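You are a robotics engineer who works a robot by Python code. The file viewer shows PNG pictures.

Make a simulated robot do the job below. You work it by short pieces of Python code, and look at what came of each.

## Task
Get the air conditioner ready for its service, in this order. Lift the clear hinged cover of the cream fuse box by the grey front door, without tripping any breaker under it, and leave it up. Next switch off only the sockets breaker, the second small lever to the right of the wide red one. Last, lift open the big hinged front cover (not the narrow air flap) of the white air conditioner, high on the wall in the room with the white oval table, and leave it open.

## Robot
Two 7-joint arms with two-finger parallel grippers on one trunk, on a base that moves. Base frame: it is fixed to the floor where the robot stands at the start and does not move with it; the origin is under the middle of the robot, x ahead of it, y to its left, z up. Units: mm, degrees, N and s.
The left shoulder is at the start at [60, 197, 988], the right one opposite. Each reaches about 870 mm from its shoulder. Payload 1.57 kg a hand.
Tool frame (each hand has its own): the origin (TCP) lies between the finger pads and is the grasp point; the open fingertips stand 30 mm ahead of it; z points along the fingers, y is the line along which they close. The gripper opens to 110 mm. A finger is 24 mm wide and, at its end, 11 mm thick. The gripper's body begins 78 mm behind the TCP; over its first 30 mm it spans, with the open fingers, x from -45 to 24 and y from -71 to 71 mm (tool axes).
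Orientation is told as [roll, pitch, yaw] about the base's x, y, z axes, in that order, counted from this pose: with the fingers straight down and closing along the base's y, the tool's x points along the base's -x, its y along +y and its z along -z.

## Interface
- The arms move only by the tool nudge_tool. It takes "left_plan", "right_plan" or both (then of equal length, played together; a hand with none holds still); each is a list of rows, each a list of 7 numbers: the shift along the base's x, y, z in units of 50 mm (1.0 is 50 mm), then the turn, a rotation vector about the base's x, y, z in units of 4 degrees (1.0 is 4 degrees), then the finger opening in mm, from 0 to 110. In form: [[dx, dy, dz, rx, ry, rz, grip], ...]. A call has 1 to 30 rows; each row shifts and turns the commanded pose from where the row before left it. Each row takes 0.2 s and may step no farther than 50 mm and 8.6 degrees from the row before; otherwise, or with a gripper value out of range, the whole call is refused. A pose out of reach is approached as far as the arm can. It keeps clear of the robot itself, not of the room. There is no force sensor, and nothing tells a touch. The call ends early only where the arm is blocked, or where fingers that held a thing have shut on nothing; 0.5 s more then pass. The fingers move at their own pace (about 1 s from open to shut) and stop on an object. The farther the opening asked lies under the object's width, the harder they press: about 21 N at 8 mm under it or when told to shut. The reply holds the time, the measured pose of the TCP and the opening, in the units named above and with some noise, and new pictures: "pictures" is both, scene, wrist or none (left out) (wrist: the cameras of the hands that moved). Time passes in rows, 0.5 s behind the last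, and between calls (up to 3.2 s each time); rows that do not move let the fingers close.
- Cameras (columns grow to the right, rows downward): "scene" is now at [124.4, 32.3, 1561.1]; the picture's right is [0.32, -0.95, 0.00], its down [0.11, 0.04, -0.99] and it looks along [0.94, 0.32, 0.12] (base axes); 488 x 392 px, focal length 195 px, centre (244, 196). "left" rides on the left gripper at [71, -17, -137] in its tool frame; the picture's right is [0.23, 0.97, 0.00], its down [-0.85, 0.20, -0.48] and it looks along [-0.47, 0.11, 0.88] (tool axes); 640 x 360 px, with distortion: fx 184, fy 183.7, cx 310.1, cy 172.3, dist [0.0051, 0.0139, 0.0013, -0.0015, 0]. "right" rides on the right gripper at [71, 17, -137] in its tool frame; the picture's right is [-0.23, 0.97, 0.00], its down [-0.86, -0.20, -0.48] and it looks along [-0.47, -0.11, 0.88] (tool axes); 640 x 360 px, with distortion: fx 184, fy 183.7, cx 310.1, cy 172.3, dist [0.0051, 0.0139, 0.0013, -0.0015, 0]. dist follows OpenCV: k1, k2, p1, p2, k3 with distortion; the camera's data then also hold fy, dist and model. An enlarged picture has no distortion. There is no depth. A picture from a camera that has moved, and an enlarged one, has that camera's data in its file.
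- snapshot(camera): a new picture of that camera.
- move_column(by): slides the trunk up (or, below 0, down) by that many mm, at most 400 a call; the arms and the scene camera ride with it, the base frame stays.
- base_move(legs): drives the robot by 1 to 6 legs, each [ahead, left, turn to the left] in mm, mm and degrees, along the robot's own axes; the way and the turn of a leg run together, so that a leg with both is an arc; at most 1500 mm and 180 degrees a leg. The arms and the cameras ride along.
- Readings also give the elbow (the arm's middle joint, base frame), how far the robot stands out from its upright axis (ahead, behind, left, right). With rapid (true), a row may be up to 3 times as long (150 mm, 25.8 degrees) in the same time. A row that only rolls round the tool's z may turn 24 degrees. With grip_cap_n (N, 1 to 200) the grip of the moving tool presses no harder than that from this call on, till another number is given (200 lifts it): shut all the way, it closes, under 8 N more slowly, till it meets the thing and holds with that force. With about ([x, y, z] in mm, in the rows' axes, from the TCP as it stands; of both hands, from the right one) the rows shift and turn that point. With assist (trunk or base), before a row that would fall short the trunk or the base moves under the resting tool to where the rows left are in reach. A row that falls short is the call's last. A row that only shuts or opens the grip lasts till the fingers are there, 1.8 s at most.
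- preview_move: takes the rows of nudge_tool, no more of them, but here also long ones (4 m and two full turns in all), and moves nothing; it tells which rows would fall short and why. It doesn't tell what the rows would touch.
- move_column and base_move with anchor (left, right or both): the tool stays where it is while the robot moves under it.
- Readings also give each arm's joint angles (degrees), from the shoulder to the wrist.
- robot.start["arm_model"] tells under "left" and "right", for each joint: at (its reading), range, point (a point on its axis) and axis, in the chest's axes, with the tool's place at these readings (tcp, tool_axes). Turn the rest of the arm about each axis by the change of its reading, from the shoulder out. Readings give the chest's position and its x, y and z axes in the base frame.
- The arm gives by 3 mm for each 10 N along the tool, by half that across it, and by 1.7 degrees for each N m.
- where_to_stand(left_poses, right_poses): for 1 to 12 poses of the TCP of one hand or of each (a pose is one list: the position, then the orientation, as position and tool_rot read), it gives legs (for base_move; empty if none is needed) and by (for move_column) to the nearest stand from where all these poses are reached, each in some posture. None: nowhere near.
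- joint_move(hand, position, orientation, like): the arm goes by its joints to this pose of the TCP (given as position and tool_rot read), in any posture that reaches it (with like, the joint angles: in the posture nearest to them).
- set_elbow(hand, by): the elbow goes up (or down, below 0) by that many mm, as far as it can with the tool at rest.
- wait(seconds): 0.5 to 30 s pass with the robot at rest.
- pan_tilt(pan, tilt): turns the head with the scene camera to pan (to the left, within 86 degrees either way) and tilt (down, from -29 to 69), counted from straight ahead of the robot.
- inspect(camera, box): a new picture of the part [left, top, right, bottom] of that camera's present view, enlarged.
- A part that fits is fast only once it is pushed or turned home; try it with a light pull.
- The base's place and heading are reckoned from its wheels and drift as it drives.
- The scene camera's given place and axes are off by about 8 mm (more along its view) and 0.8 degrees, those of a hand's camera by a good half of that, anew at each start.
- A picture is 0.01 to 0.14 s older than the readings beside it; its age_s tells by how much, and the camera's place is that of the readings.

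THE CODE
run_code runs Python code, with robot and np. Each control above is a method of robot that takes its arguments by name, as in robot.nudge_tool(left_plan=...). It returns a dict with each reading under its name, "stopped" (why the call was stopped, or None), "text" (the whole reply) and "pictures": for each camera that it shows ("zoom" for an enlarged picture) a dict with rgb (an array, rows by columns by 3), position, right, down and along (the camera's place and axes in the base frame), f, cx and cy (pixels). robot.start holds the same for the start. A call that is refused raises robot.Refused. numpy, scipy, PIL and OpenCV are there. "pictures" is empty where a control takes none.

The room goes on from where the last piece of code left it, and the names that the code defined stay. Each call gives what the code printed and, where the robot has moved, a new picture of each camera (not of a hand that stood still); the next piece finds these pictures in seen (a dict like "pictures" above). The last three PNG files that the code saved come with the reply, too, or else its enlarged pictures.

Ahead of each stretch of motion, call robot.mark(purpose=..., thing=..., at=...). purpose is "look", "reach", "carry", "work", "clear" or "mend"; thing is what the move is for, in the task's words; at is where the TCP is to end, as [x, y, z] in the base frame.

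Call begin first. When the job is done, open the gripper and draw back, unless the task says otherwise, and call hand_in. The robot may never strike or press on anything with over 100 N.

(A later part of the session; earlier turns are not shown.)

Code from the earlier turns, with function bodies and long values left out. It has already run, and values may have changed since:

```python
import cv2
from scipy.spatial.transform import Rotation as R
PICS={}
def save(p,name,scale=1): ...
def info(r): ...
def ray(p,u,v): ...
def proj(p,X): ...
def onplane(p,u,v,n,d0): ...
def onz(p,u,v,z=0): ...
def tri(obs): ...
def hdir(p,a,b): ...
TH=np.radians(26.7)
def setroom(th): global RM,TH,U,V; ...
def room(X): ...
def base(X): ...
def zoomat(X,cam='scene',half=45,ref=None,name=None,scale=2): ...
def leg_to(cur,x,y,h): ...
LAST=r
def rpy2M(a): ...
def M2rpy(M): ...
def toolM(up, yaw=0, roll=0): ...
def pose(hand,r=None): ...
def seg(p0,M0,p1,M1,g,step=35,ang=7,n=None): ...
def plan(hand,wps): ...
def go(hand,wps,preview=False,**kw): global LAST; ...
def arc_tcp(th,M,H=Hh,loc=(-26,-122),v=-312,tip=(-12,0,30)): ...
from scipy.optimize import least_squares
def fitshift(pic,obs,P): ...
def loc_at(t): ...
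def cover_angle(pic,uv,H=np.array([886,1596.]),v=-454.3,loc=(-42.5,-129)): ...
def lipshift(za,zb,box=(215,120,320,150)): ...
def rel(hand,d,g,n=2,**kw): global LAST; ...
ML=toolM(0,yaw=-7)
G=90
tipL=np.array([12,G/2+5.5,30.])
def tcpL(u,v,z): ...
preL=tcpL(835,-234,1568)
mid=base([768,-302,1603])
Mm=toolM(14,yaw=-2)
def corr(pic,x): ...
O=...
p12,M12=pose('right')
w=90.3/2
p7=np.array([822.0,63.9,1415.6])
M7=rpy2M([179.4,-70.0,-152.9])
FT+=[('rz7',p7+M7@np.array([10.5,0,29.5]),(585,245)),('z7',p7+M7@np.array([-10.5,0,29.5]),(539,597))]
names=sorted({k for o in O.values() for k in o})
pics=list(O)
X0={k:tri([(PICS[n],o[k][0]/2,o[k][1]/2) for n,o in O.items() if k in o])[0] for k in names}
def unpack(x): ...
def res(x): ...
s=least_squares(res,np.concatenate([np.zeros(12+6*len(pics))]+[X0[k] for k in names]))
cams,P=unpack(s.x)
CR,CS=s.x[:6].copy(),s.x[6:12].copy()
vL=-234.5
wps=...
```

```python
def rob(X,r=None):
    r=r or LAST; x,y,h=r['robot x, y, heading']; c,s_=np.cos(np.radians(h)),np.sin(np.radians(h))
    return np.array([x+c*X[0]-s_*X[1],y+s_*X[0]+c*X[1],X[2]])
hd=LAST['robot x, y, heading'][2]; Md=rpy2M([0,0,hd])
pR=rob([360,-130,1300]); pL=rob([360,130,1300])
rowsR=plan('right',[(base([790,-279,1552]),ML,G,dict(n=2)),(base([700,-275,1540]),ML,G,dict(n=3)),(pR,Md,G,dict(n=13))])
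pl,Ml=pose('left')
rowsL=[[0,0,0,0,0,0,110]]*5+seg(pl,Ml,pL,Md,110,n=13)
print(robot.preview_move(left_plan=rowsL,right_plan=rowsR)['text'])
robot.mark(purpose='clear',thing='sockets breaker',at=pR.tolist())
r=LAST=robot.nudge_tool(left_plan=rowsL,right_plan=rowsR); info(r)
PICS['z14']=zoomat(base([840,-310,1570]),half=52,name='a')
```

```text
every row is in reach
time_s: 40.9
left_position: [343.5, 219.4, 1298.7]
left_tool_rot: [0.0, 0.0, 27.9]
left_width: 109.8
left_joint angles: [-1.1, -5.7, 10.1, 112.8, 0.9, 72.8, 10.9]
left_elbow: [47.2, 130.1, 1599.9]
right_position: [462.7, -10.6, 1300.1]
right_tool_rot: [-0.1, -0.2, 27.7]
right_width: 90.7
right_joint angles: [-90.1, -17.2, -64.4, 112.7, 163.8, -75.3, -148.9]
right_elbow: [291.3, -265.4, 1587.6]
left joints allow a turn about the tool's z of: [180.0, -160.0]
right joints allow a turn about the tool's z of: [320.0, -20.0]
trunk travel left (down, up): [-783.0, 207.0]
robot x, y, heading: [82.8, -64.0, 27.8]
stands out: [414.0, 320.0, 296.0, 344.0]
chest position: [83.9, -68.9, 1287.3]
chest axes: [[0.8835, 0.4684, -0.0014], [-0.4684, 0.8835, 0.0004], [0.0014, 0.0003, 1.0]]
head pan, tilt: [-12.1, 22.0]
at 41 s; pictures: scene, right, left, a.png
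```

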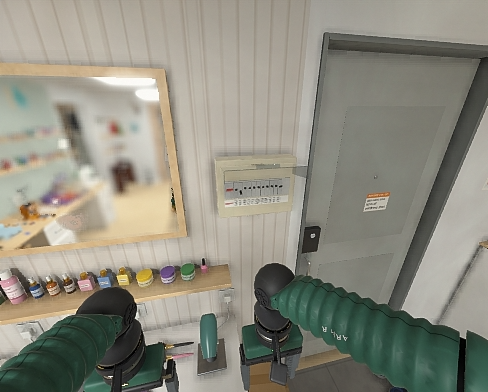

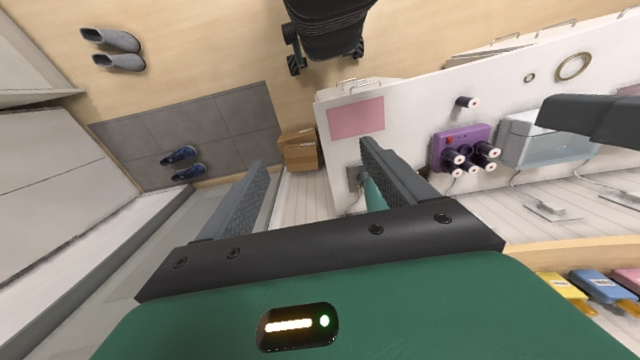

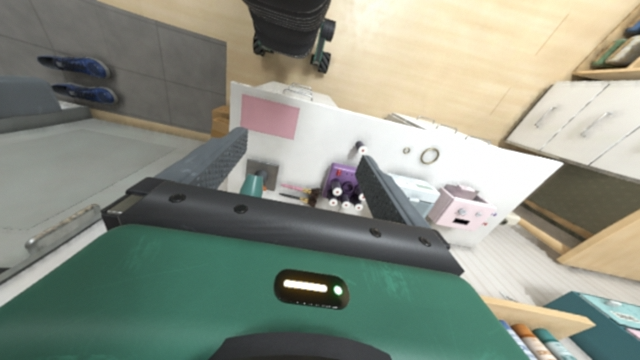

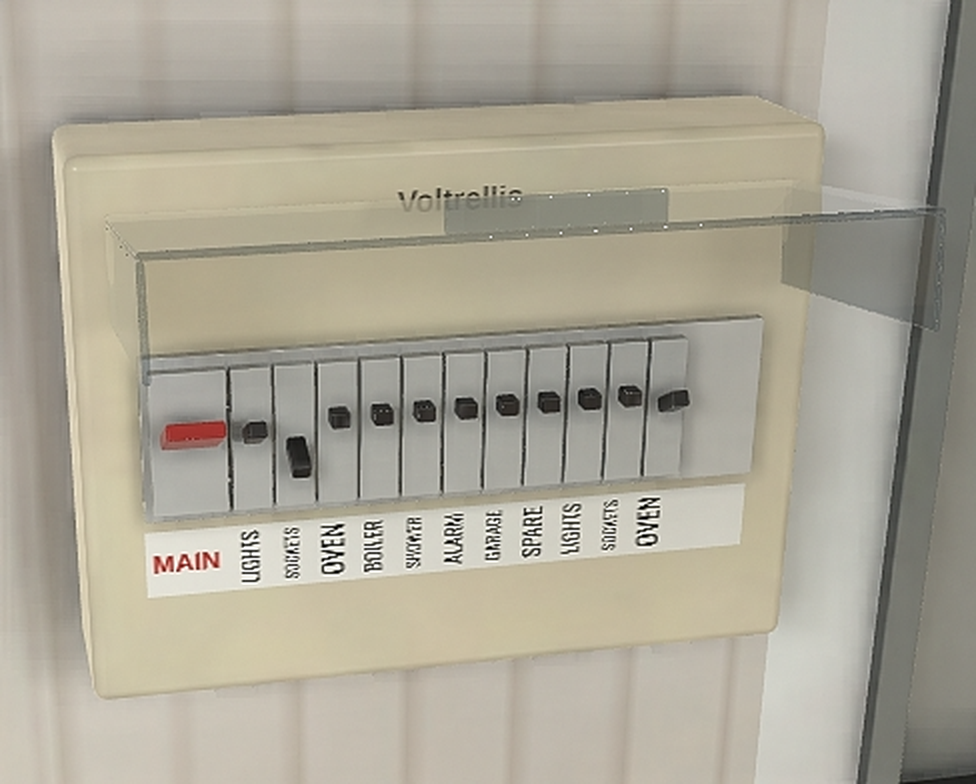

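```python
robot.mark(purpose='look',thing='way to the room with the white oval table',at=pL.tolist())
r=LAST=robot.pan_tilt(pan=86,tilt=42); PICS['s15']=r['pictures']['scene']
def grid(pic,name,z=0,step=500,rng=((-8000,2000),(-5000,6000)),scale=2):
    im=cv2.resize(pic['rgb'],None,fx=scale,fy=scale,interpolation=cv2.INTER_CUBIC)
    for u in range(rng[0][0],rng[0][1]+1,step):
        for v in range(rng[1][0],rng[1][1]+1,step):
            X=base([u,v,z]); d=(X-pic['position'])@pic['along']
            if d<200 or np.linalg.norm(X-pic['position'])>5000: continue
            c=proj(pic,X)*scale
            if 0<=c[0]<im.shape[1] and 0<=c[1]<im.shape[0]:
                cv2.circle(im,(int(c[0]),int(c[1])),2,(255,0,0),-1)
                if d<2500 or (u%1000==0 and v%1000==0): cv2.putText(im,'%g,%g'%(u/1000,v/1000),(int(c[0])+3,int(c[1])-2),0,0.33,(0,0,200),1,cv2.LINE_AA)
    save(im,name)
grid(PICS['s15'],'a')
```

```text
at 43 s; pictures: scene, a.png
```

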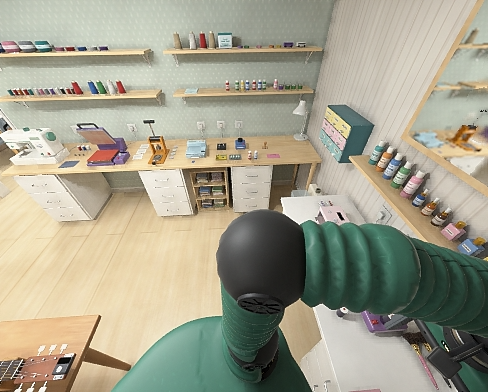

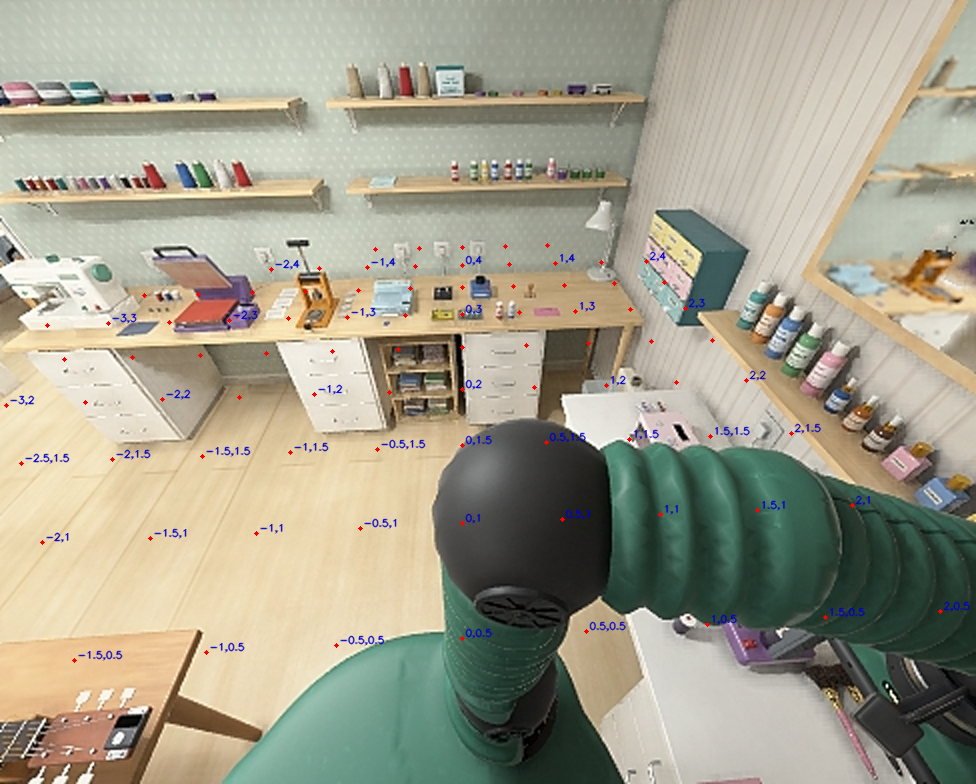

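```python
print(room(onz(PICS['s15'],100,315,740)), room(onz(PICS['s15'],131,369,0)))
def cur_room(r=None):
    r=r or LAST; x,y,h=r['robot x, y, heading']; q=room([x,y,0]); return np.array([q[0],q[1],(h-np.degrees(TH))%360])
def drive(pts,**kw):
    global LAST
    cur=list(LAST['robot x, y, heading']); legs=[]
    for u,v,h in pts:
        T=base([u,v,0]); hh=h+np.degrees(TH); legs.append(leg_to(cur,T[0],T[1],hh)); cur=[T[0],T[1],hh]
    print(np.array(legs))
    r=LAST=robot.base_move(legs=legs,**kw); print('now',cur_room(),r['stopped'],r['stands out']); return r
robot.mark(purpose='reach',thing='room with the white oval table',at=base([-860,830,1300]).tolist())
r=LAST=robot.pan_tilt(pan=0,tilt=18)
r=drive([(-70,100,20),(-100,600,100),(-500,960,175)])
PICS['s16']=r['pictures']['scene']; grid(PICS['s16'],'a')
```

```text
[-588.9  337.4  740. ] [-688.2  233.8    0. ]
[[-78.  213.2  18.9]
 [454.  299.7  80. ]
 [578.6   5.2  75. ]]
now [-473.3  982.6  172.5] None [416.0, 323.0, 306.0, 343.0]
at 54 s; pictures: scene, right, left, a.png
```

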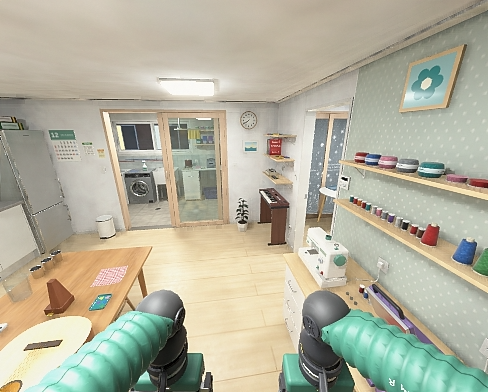

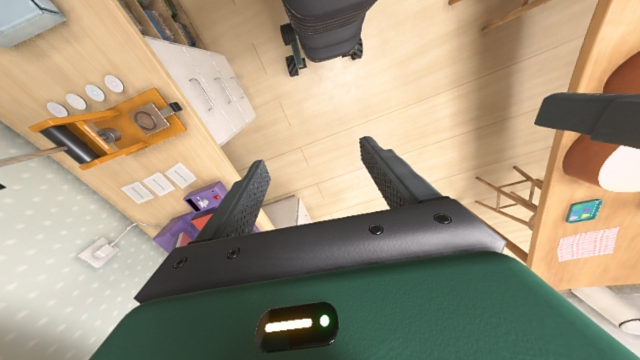

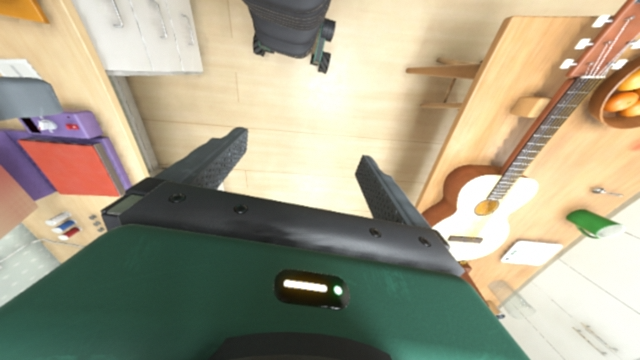

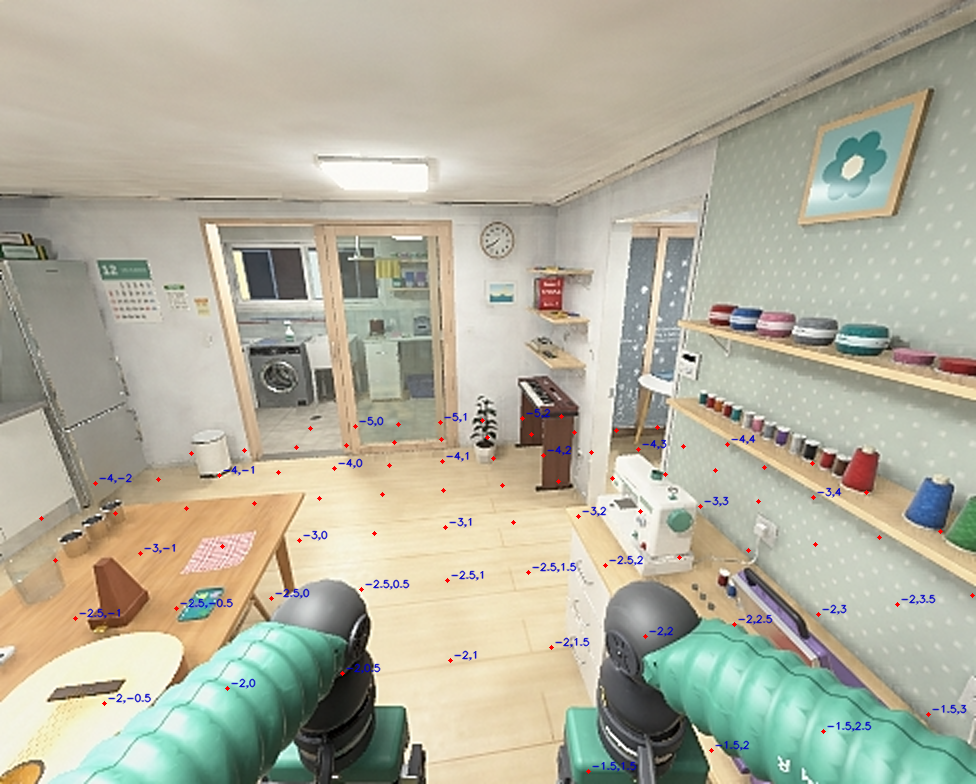

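```python
s16=PICS['s16']
z=robot.inspect(camera='scene',box=[255,95,385,265])['pictures']['zoom']; PICS['z16']=z; save(z,'a',2)
for nm,pt in dict(farjamb=(294,253),pianoL=(268,245),pianoR=(287,245),farwall=(226,226),farwall2=(130,231)).items(): print(nm,room(onz(s16,*pt)))
print('bench',room(onz(s16,283,254,750)),room(onz(s16,297,285,750)))
print('wall',room(onz(PICS['s15'],125,194)),room(onz(PICS['s15'],112,195)))
for vv_ in (2130,2200):
    print([room(onplane(s16,*pt,V,vv_)) for pt in [(308,111),(351,103),(337,200)]])
print(hdir(s16,(279,103),(488,15))-np.degrees(TH), hdir(s16,(356,70),(488,18))-np.degrees(TH))
```

```text
farjamb [-3124.4  2124.9     0. ]
pianoL [-3401.2  1774.2     0. ]
pianoR [-3359.5  2092.6     0. ]
farwall [-4195.2  1099.9     0. ]
farwall2 [-4224.6  -745.6     0. ]
bench [-2083.7  1554.8   750. ] [-1701.5  1535.2   750. ]
wall [-1466.2  2094.5     0. ] [-1636.3  2082.3     0. ]
[array([-3113.3,  2130. ,  2062.3]), array([-2283.3,  2130. ,  2047.2]), array([-2265.7,  2130. ,  1186.1])]
[array([-3268.6,  2200. ,  2077.6]), array([-2387.1,  2200. ,  2061.6]), array([-2368.4,  2200. ,  1147.1])]
1.8806727033571882 4.978583923038332
at 54 s; pictures: a.png
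```

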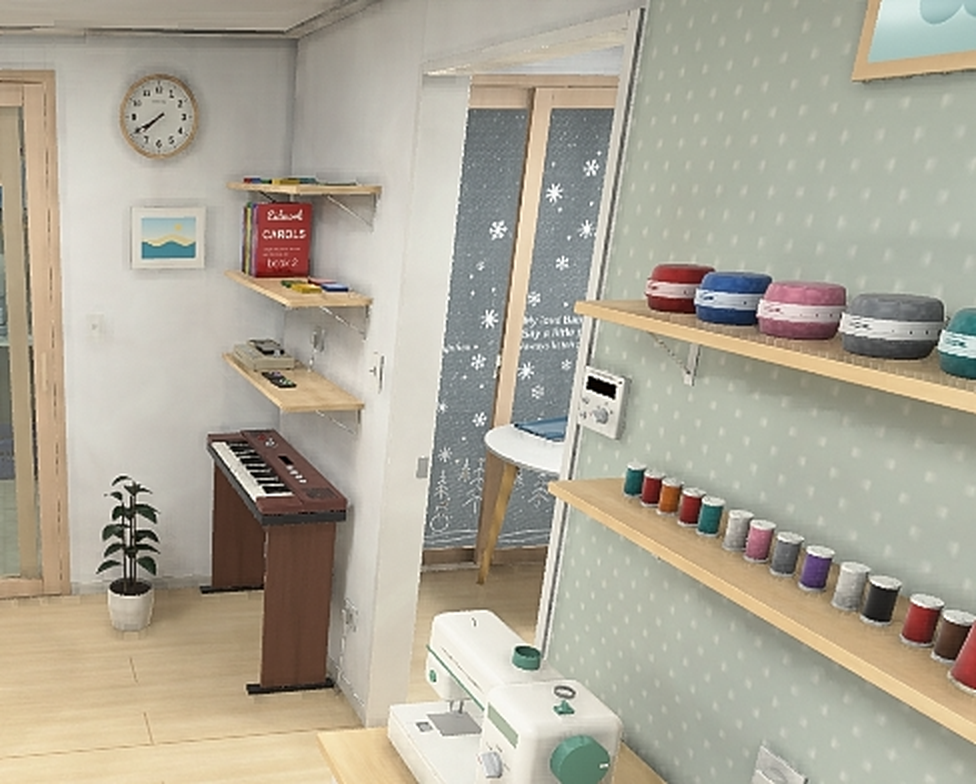

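```python
robot.mark(purpose='reach',thing='room with the white oval table',at=base([-2830,1660,1300]).tolist())
r=drive([(-1200,980,180),(-2200,970,180),(-2700,1300,90)])
PICS['s17']=r['pictures']['scene']; grid(PICS['s17'],'a')
```

```text
[[ 725.5   50.2    7.5]
 [1000.    10.     0. ]
 [ 651.9  133.5  -90. ]]
now [-2701.5  1329.5    89.1] None [417.0, 321.0, 291.0, 344.0]
at 66 s; pictures: scene, right, left, a.png
```

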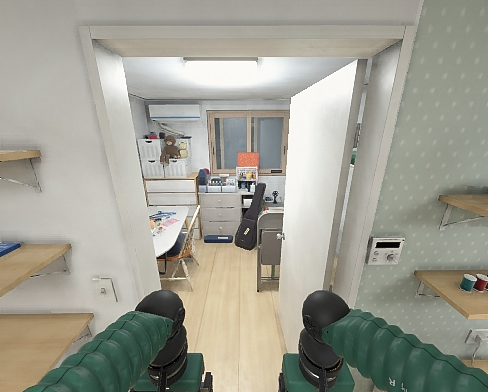

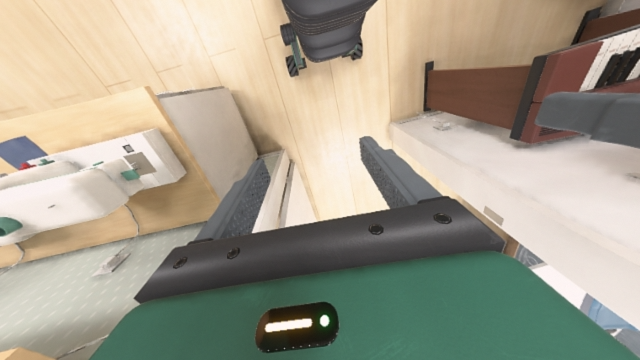

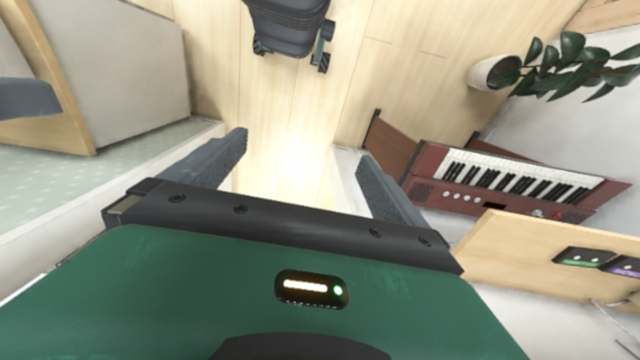

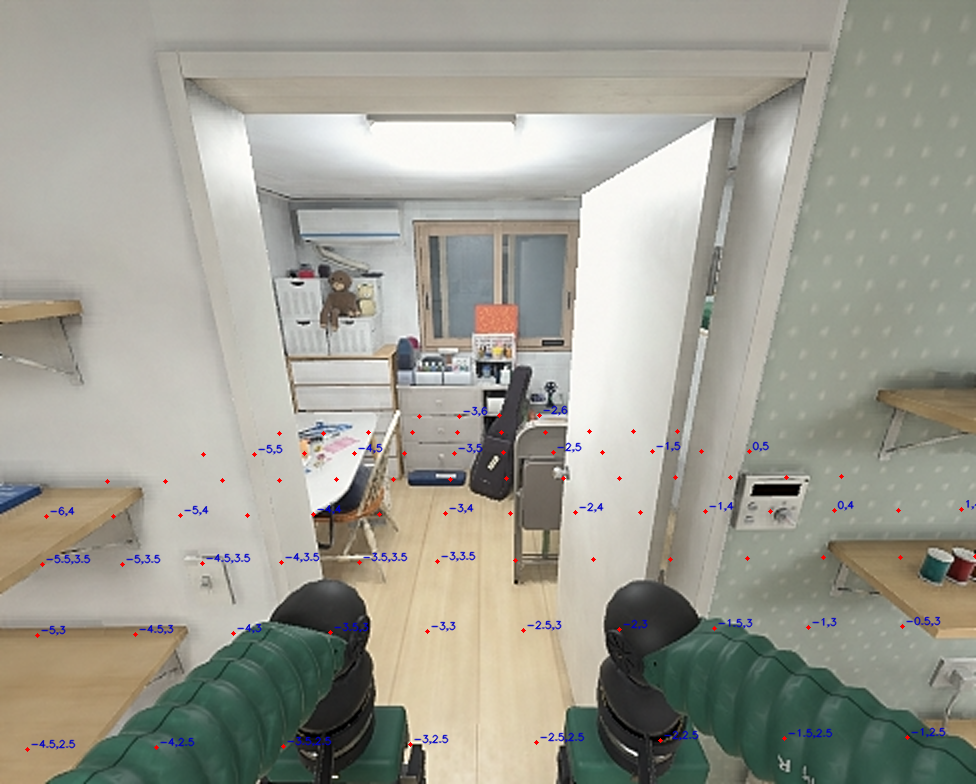

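```python
s17=PICS['s17']; r17=seen['right']; l17=seen['left']; PICS['r17']=r17; PICS['l17']=l17
z=robot.inspect(camera='right',box=[230,95,450,225])['pictures']['zoom']; PICS['rz17']=z; save(z,'b',2)
z=robot.inspect(camera='scene',box=[120,90,330,310])['pictures']['zoom']; PICS['z17']=z; grid(z,'a',step=250,rng=((-4000,-2000),(3000,5500)))
z=robot.inspect(camera='scene',box=[135,95,225,170])['pictures']['zoom']; PICS['z17b']=z; save(z,'c',2)
print('L jamb',room(onz(r17,391,123)),room(onz(l17,333,145)),'R jamb',room(onz(r17,283,150)),room(onz(l17,226,123)))
for vv_ in (2060,2100):
    print(vv_,[room(onplane(s17,*pt,V,vv_)) for pt in [(92,39),(403,39)]])
print([room(onz(s17,*pt,2050)) for pt in [(92,39),(403,39),(122,56.5),(371,56.5)]], [room(onz(s17,*pt,2040)) for pt in [(358,59),(290.5,97)]])
print(LAST['text'])
```

```text
L jamb [-3128.4  2108.8     0. ] [-3117.   2096.3     0. ] R jamb [-2245.1  2117.2     0. ] [-2261.9  2099.4     0. ]
2060 [array([-3079.5,  2060. ,  2036.5]), array([-2290.8,  2060. ,  2040.2])]
2100 [array([-3104.7,  2100. ,  2051.4]), array([-2263. ,  2100. ,  2055.3])]
[array([-3102.4,  2096.3,  2050. ]), array([-2272.7,  2086. ,  2050. ]), array([-3096.8,  2224. ,  2050. ]), array([-2277.4,  2213.8,  2050. ])] [array([-2324. ,  2204.6,  2040. ]), array([-2367.9,  2941.6,  2040. ])]
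time_s: 66.2
left_position: [-3295.7, 241.0, 1297.6]
left_tool_rot: [0.2, 0.2, 116.0]
left_width: 109.8
left_joint angles: [-1.1, -6.0, 10.1, 112.9, 0.9, 72.9, 10.9]
left_elbow: [-3214.9, -57.2, 1599.4]
right_position: [-3061.6, 354.8, 1299.8]
right_tool_rot: [0.4, 0.1, 115.9]
right_width: 90.7
right_joint angles: [-90.1, -17.4, -64.6, 112.8, 164.0, -75.3, -149.1]
right_elbow: [-2808.2, 169.9, 1593.4]
trunk travel left (down, up): [-783.0, 207.0]
robot x, y, heading: [-3010.8, -26.1, 115.8]
stands out: [417.0, 321.0, 291.0, 344.0]
chest position: [-3016.2, -27.0, 1286.6]
chest axes: [[-0.438, 0.899, -0.0036], [-0.899, -0.438, 0.0], [-0.0015, 0.0032, 1.0]]
head pan, tilt: [0.0, 18.1]
cut short: leg 3
at 66 s; pictures: b.png, a.png, c.png
```

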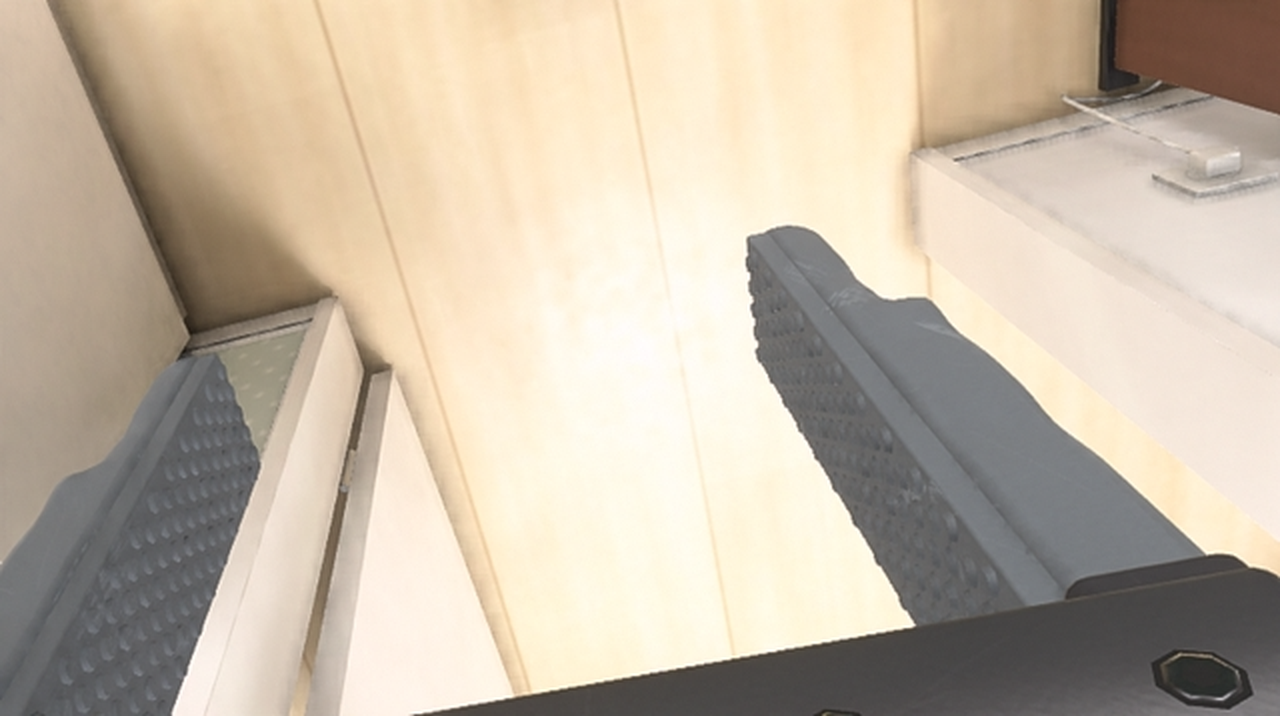

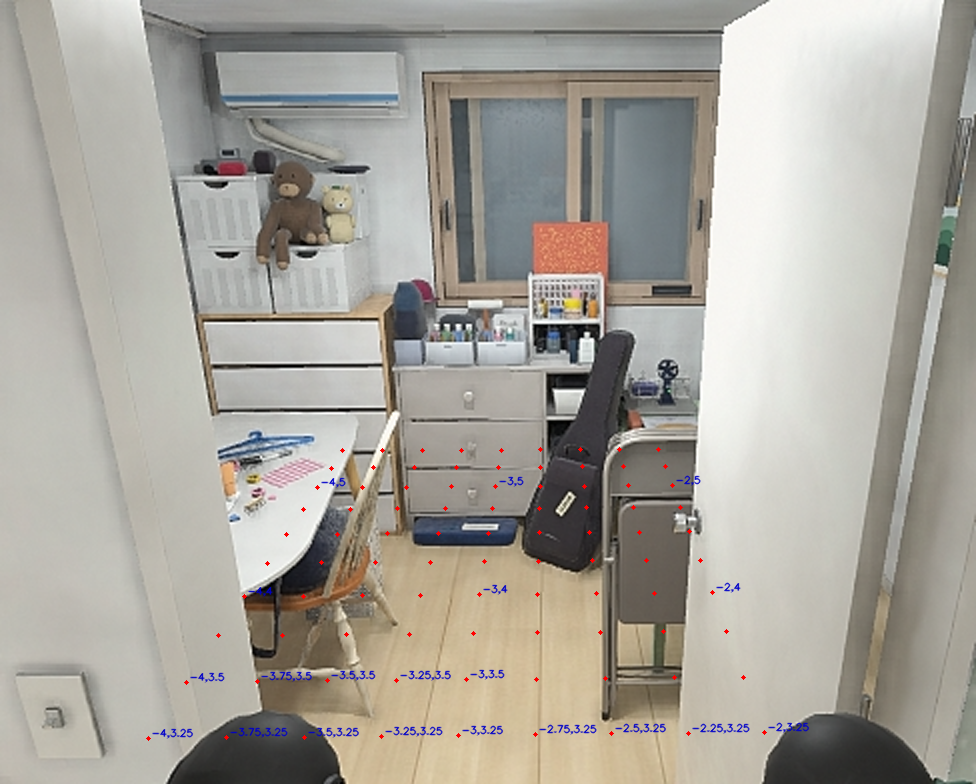

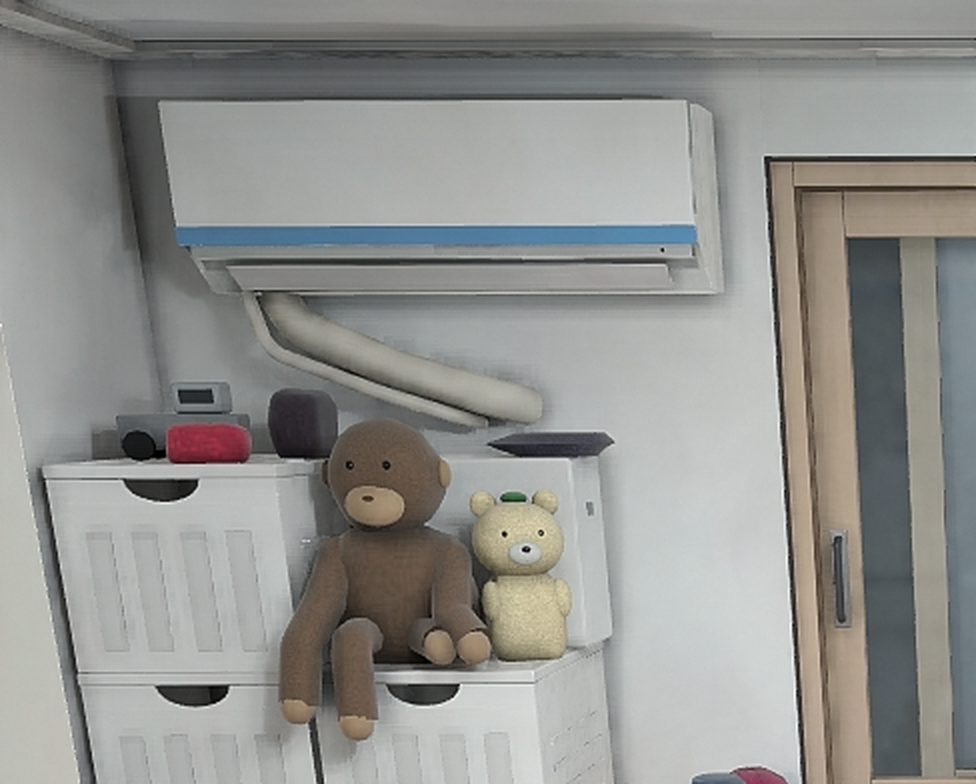

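```python
rz=PICS['rz17']
print([room(onz(rz,a/2,b/2)) for a,b in [(912,154),(917,253),(334,297),(391,369)]])
robot.mark(purpose='reach',thing='room with the white oval table',at=base([-2890,2660,1300]).tolist())
r=drive([(-2745,1650,90),(-2755,2300,90)]); print(r['text'][-200:])
PICS['s18']=r['pictures']['scene']; grid(PICS['s18'],'a',step=250,rng=((-4000,-2000),(2500,5000)))
```

```text
[array([-3115.1,  2105.1,     0. ]), array([-3115.9,  2255.2,     0. ]), array([-2258.7,  2110.1,     0. ]), array([-2308.2,  2246.1,     0. ])]
[[320.2  46.    0.9]
 [650.   10.    0. ]]
now [-2755.4  2311.4    88.3] None [418.0, 323.0, 286.0, 345.0]
ands out: [418.0, 323.0, 286.0, 345.0]
chest position: [-3499.0, 833.9, 1286.2]
chest axes: [[-0.4198, 0.9076, -0.0044], [-0.9076, -0.4198, 0.0003], [-0.0016, 0.0041, 1.0]]
head pan, tilt: [0.0, 18.1]
at 72 s; pictures: scene, right, left, a.png
```

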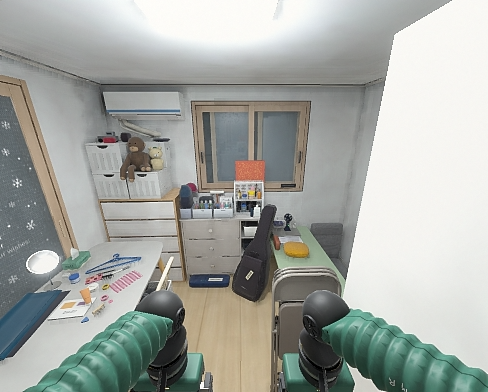

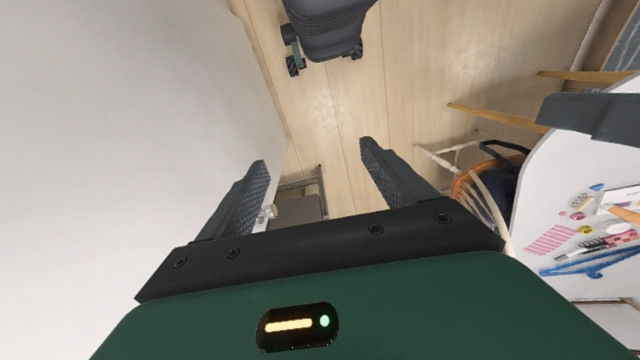

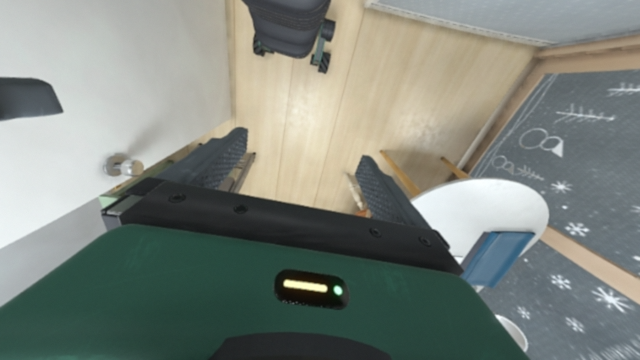

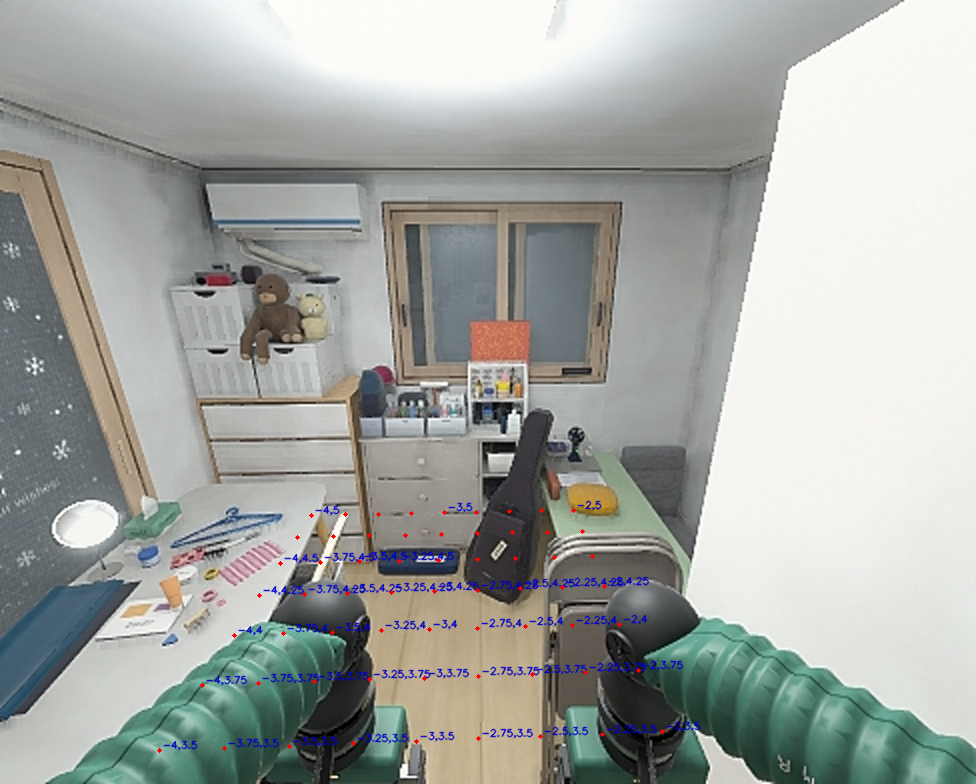

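```python
s18=PICS['s18']; r18=PICS['r18']=seen['right']; l18=PICS['l18']=seen['left']
z=robot.inspect(camera='right',box=[250,90,570,270])['pictures']['zoom']; PICS['rz18']=z; save(z,'b',2)
z=robot.inspect(camera='scene',box=[120,180,310,332])['pictures']['zoom']; PICS['z18']=z; save(z,'a',2)
z=robot.inspect(camera='scene',box=[78,80,208,205])['pictures']['zoom']; PICS['z18b']=z; save(z,'c',2)
```

```text
at 72 s; pictures: b.png, a.png, c.png
```

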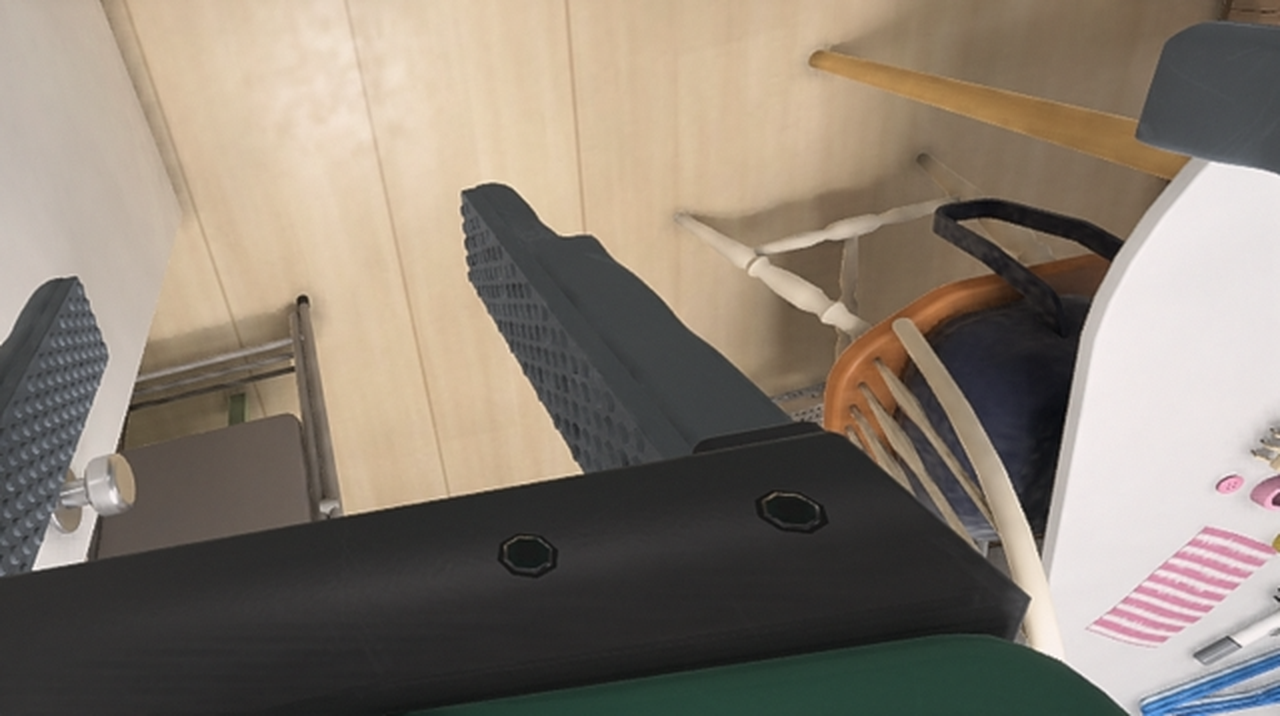

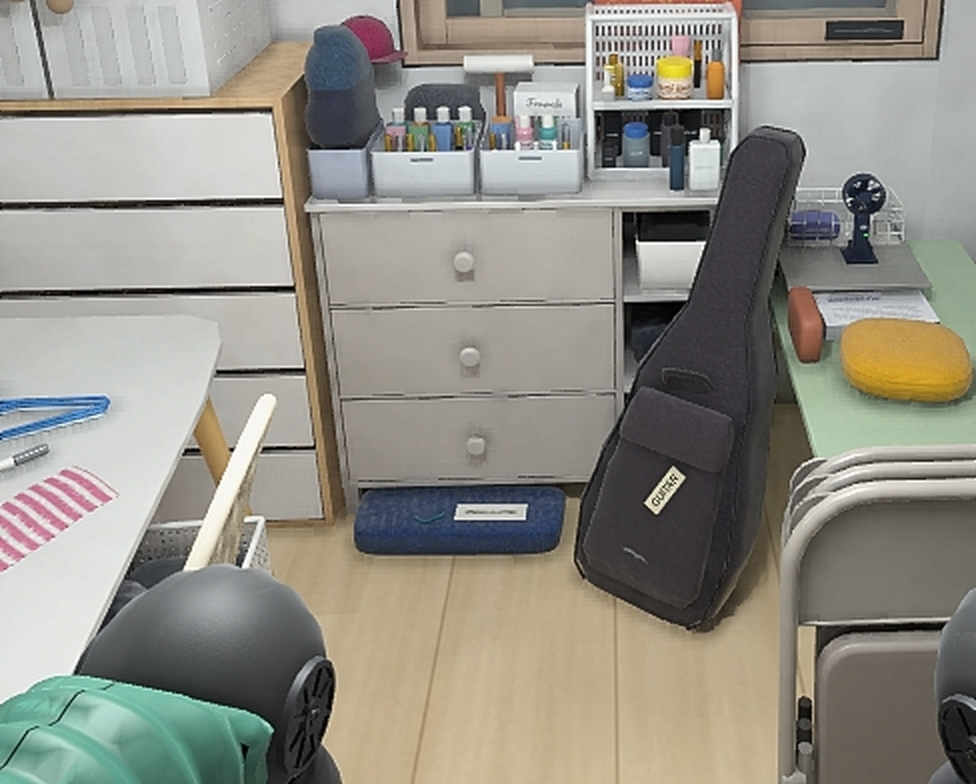

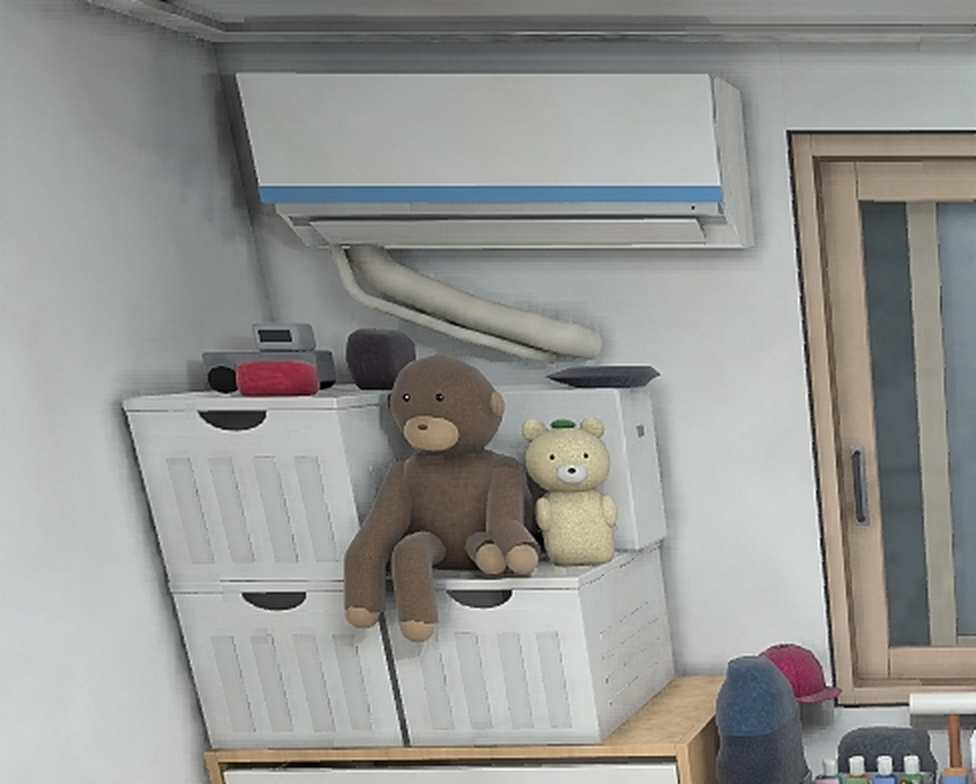

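```python
def T2(nm,*o):
    X,e=tri([(PICS[n],a/s_,b/s_) for n,a,b,s_ in [(x+(2,))[:4] for x in o]]); print(nm,room(X),[np.round(np.linalg.norm(q),1) for q in e]); return room(X)
def F2(nm,n,a,b,z=0,s_=2):
    X=room(onz(PICS[n],a/s_,b/s_,z)); print(nm,X); return X
T2('AC TL',('z17b',159,101),('z18b',236,74)); T2('AC TR',('z17b',686,100),('z18b',709,74)); T2('AC BR',('z17b',695,243),('z18b',721,202)); T2('AC BL',('z17b',178,246),('z18b',261,204))
T2('AC backBR',('z17b',723,292),('z18b',754,246)); T2('AC backTR',('z17b',710,112),('z18b',738,92)); T2('flapR',('z17b',676,287),('z18b',705,242)); T2('flapRT',('z17b',668,264),('z18b',696,219)); T2('dot',('z17b',662,250),('z18b',693,207))
T2('monkey nose',('z17b',368,498),('z18b',424,427)); T2('bear nose',('z17b',526,549),('z18b',573,470)); T2('box corner',('z17b',535,672),('z18b',579,577)); T2('pouch',('z17b',614,441),('z18b',660,374))
T2('chair top',('z17',396,414),('z18',270,398)); T2('guitar top',('z17',622,331),('z18',778,126)); T2('dresser top',('z17',382,312),('z18',279,98)); T2('table corner',('z17',358,419),('z18',219,324))
T2('knob',('z17',472,494),('z18',476,446))
F2('dresser foot','z18',333,524);F2('case L','z18',358,555);F2('case R','z18',556,553);F2('guitar L','z18',578,578);F2('guitar front','z18',697,633)
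F2('chair leg near','rz18',680,216);F2('fold chair','rz18',303,298);F2('door end','rz18',182,215);F2('table leg','rz18',812,60)
F2('chair leg near','z17',372,714);F2('chair leg far','z17',396,625);F2('fold chair','z17',606,718);F2('basket','z17',372,615)
for z_ in (200,250,300): F2('basket top','z18',264,519,z_)
F2('green table','z18',815,455,720);F2('green table','z18',775,310,720);F2('table corner','z18',219,324,720);F2('table','z18',80,660,720)
T2('doorknob',('r18',277,211,1),('l18',139,167,1))
F2('L jamb inner','l18',365,8,0,1)
```

```text
AC TL [-4103.9  4703.8  2197.7] [np.float64(0.7), np.float64(0.6)]
AC TR [-3345.3  4699.   2200.2] [np.float64(0.6), np.float64(0.4)]
AC BR [-3344.7  4693.9  2007.7] [np.float64(0.5), np.float64(0.4)]
AC BL [-4102.4  4696.6  2003.1] [np.float64(0.6), np.float64(0.5)]
AC backBR [-3342.9  4882.   1948.4] [np.float64(0.2), np.float64(0.1)]
AC backTR [-3349.9  4898.8  2206.6] [np.float64(0.9), np.float64(0.7)]
flapR [-3374.8  4683.1  1945.6] [np.float64(0.9), np.float64(0.7)]
flapRT [-3377.2  4651.7  1977.4] [np.float64(0.3), np.float64(0.2)]
dot [-3396.4  4707.7  1999.9] [np.float64(0.1), np.float64(0.1)]
monkey nose [-3790.8  4483.   1657.7] [np.float64(0.2), np.float64(0.1)]
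bear nose [-3591.   4543.9  1582.4] [np.float64(0.1), np.float64(0.0)]
box corner [-3573.9  4467.7  1415.7] [np.float64(0.6), np.float64(0.6)]
pouch [-3506.6  4778.3  1727.1] [np.float64(0.3), np.float64(0.2)]
chair top [-3213.   3639.5   971.2] [np.float64(0.1), np.float64(0.4)]
guitar top [-2366.7  4519.8  1026.9] [np.float64(0.0), np.float64(0.1)]
dresser top [-3419.5  4417.4  1141. ] [np.float64(0.1), np.float64(0.2)]
table corner [-3519.4  4228.1   724.4] [np.float64(1.0), np.float64(2.1)]
knob [-3070.2  4474.    231.1] [np.float64(0.1), np.float64(0.3)]
dresser foot [-3434.5  4485.5    -0. ]
case L [-3349.3  4381.9     0. ]
case R [-2878.4  4372.7     0. ]
guitar L [-2824.1  4294.7     0. ]
guitar front [-2562.5  4133.8     0. ]
chair leg near [-3326.9  3323.      0. ]
fold chair [-2535.2  3301.2     0. ]
door end [-2340.9  3052.6     0. ]
table leg [-3565.   3072.5     0. ]
chair leg near [-3302.5  3344.1     0. ]
chair leg far [-3316.4  3805.3     0. ]
fold chair [-2513.3  3316.9     0. ]
basket [-3427.6  3869.5     0. ]
basket top [-3515.6  4281.9   200. ]
basket top [-3491.8  4225.3   250. ]
basket top [-3468.1  4168.6   300. ]
green table [-2410.9  3809.4   720. ]
green table [-2403.2  4258.6   720. ]
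table corner [-3532.4  4242.5   720. ]
table [-3422.9  3451.9   720. ]
doorknob [-2430.3  2948.    967.9] [np.float64(2.7), np.float64(3.1)]
L jamb inner [-3116.7  2222.8     0. ]
at 72 s; pictures: none, as the robot has not moved
```

```python
robot.mark(purpose='reach',thing='front cover of the air conditioner',at=base([-3035,3860,1300]).tolist())
r=drive([(-2775,2600,90),(-2895,2930,90),(-2898,3150,90)]); print(r['text'][-100:])
PICS['s19']=r['pictures']['scene']
```

```text
[[288.3  23.8   1.7]
 [330.  120.    0. ]
 [220.    3.    0. ]]
now [-2879.1  3121.6    88.6] None [414.0, 331.0, 293.0, 343.0]
.4316, 0.902, -0.001], [-0.902, -0.4316, 0.0002], [-0.0003, 0.001, 1.0]]
head pan, tilt: [0.0, 18.1]
at 77 s; pictures: scene, right, left
```

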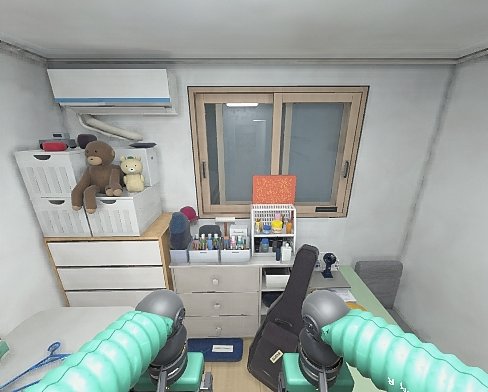

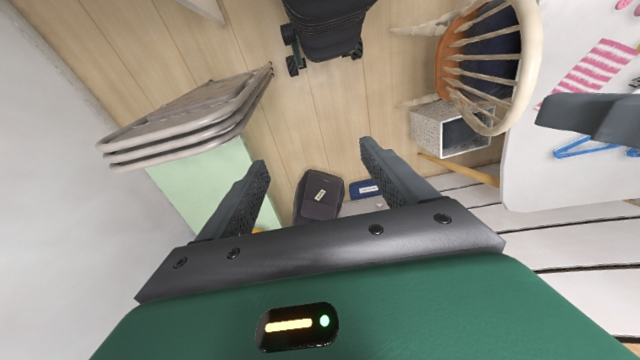

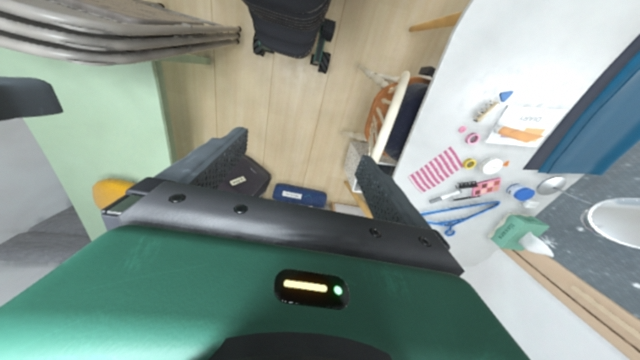

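```python
PICS['r19']=seen['right']; PICS['l19']=seen['left']
PICS['rz19']=robot.inspect(camera='right',box=[180,0,580,225])['pictures']['zoom']
PICS['lz19']=robot.inspect(camera='left',box=[110,0,510,225])['pictures']['zoom']
def ortho(pic,z=0,ur=(-3700,-2300),vr=(3000,4600),mm=2):
    us=np.arange(ur[0],ur[1],mm); vs=np.arange(vr[1],vr[0],-mm); UU,VV=np.meshgrid(us,vs)
    X=np.stack([UU,VV,np.full(UU.shape,z)],-1)@RM-pic['position']
    d=X@pic['along']; d=np.where(d>1,d,np.nan)
    mx=pic['cx']+pic['f']*(X@pic['right'])/d; my=pic['cy']+pic['f']*(X@pic['down'])/d
    im=cv2.remap(pic['rgb'],np.nan_to_num(mx,nan=-9).astype('f')-.5,np.nan_to_num(my,nan=-9).astype('f')-.5,cv2.INTER_CUBIC)
    for u in range(ur[0],ur[1],100):
        for v in range(vr[0],vr[1],100): cv2.circle(im,(int((u-ur[0])/mm),int((vr[1]-v)/mm)),1,(255,0,0),-1)
    for u in range(ur[0],ur[1],200): cv2.putText(im,str(u),(int((u-ur[0])/mm),im.shape[0]-4),0,0.4,(0,0,255),1)
    for v in range(vr[0],vr[1],100): cv2.putText(im,str(v),(0,int((vr[1]-v)/mm)),0,0.4,(0,0,255),1)
    return im
save(np.hstack([ortho(corr(PICS['rz19'],CR)),ortho(PICS['lz19'])]),'a')
save(np.vstack([PICS['rz19']['rgb'],PICS['lz19']['rgb']]),'b',2)
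z=robot.inspect(camera='scene',box=[105,58,190,126])['pictures']['zoom']; PICS['z19b']=z; save(z,'c',2)
```

```text
at 77 s; pictures: a.png, b.png, c.png
```

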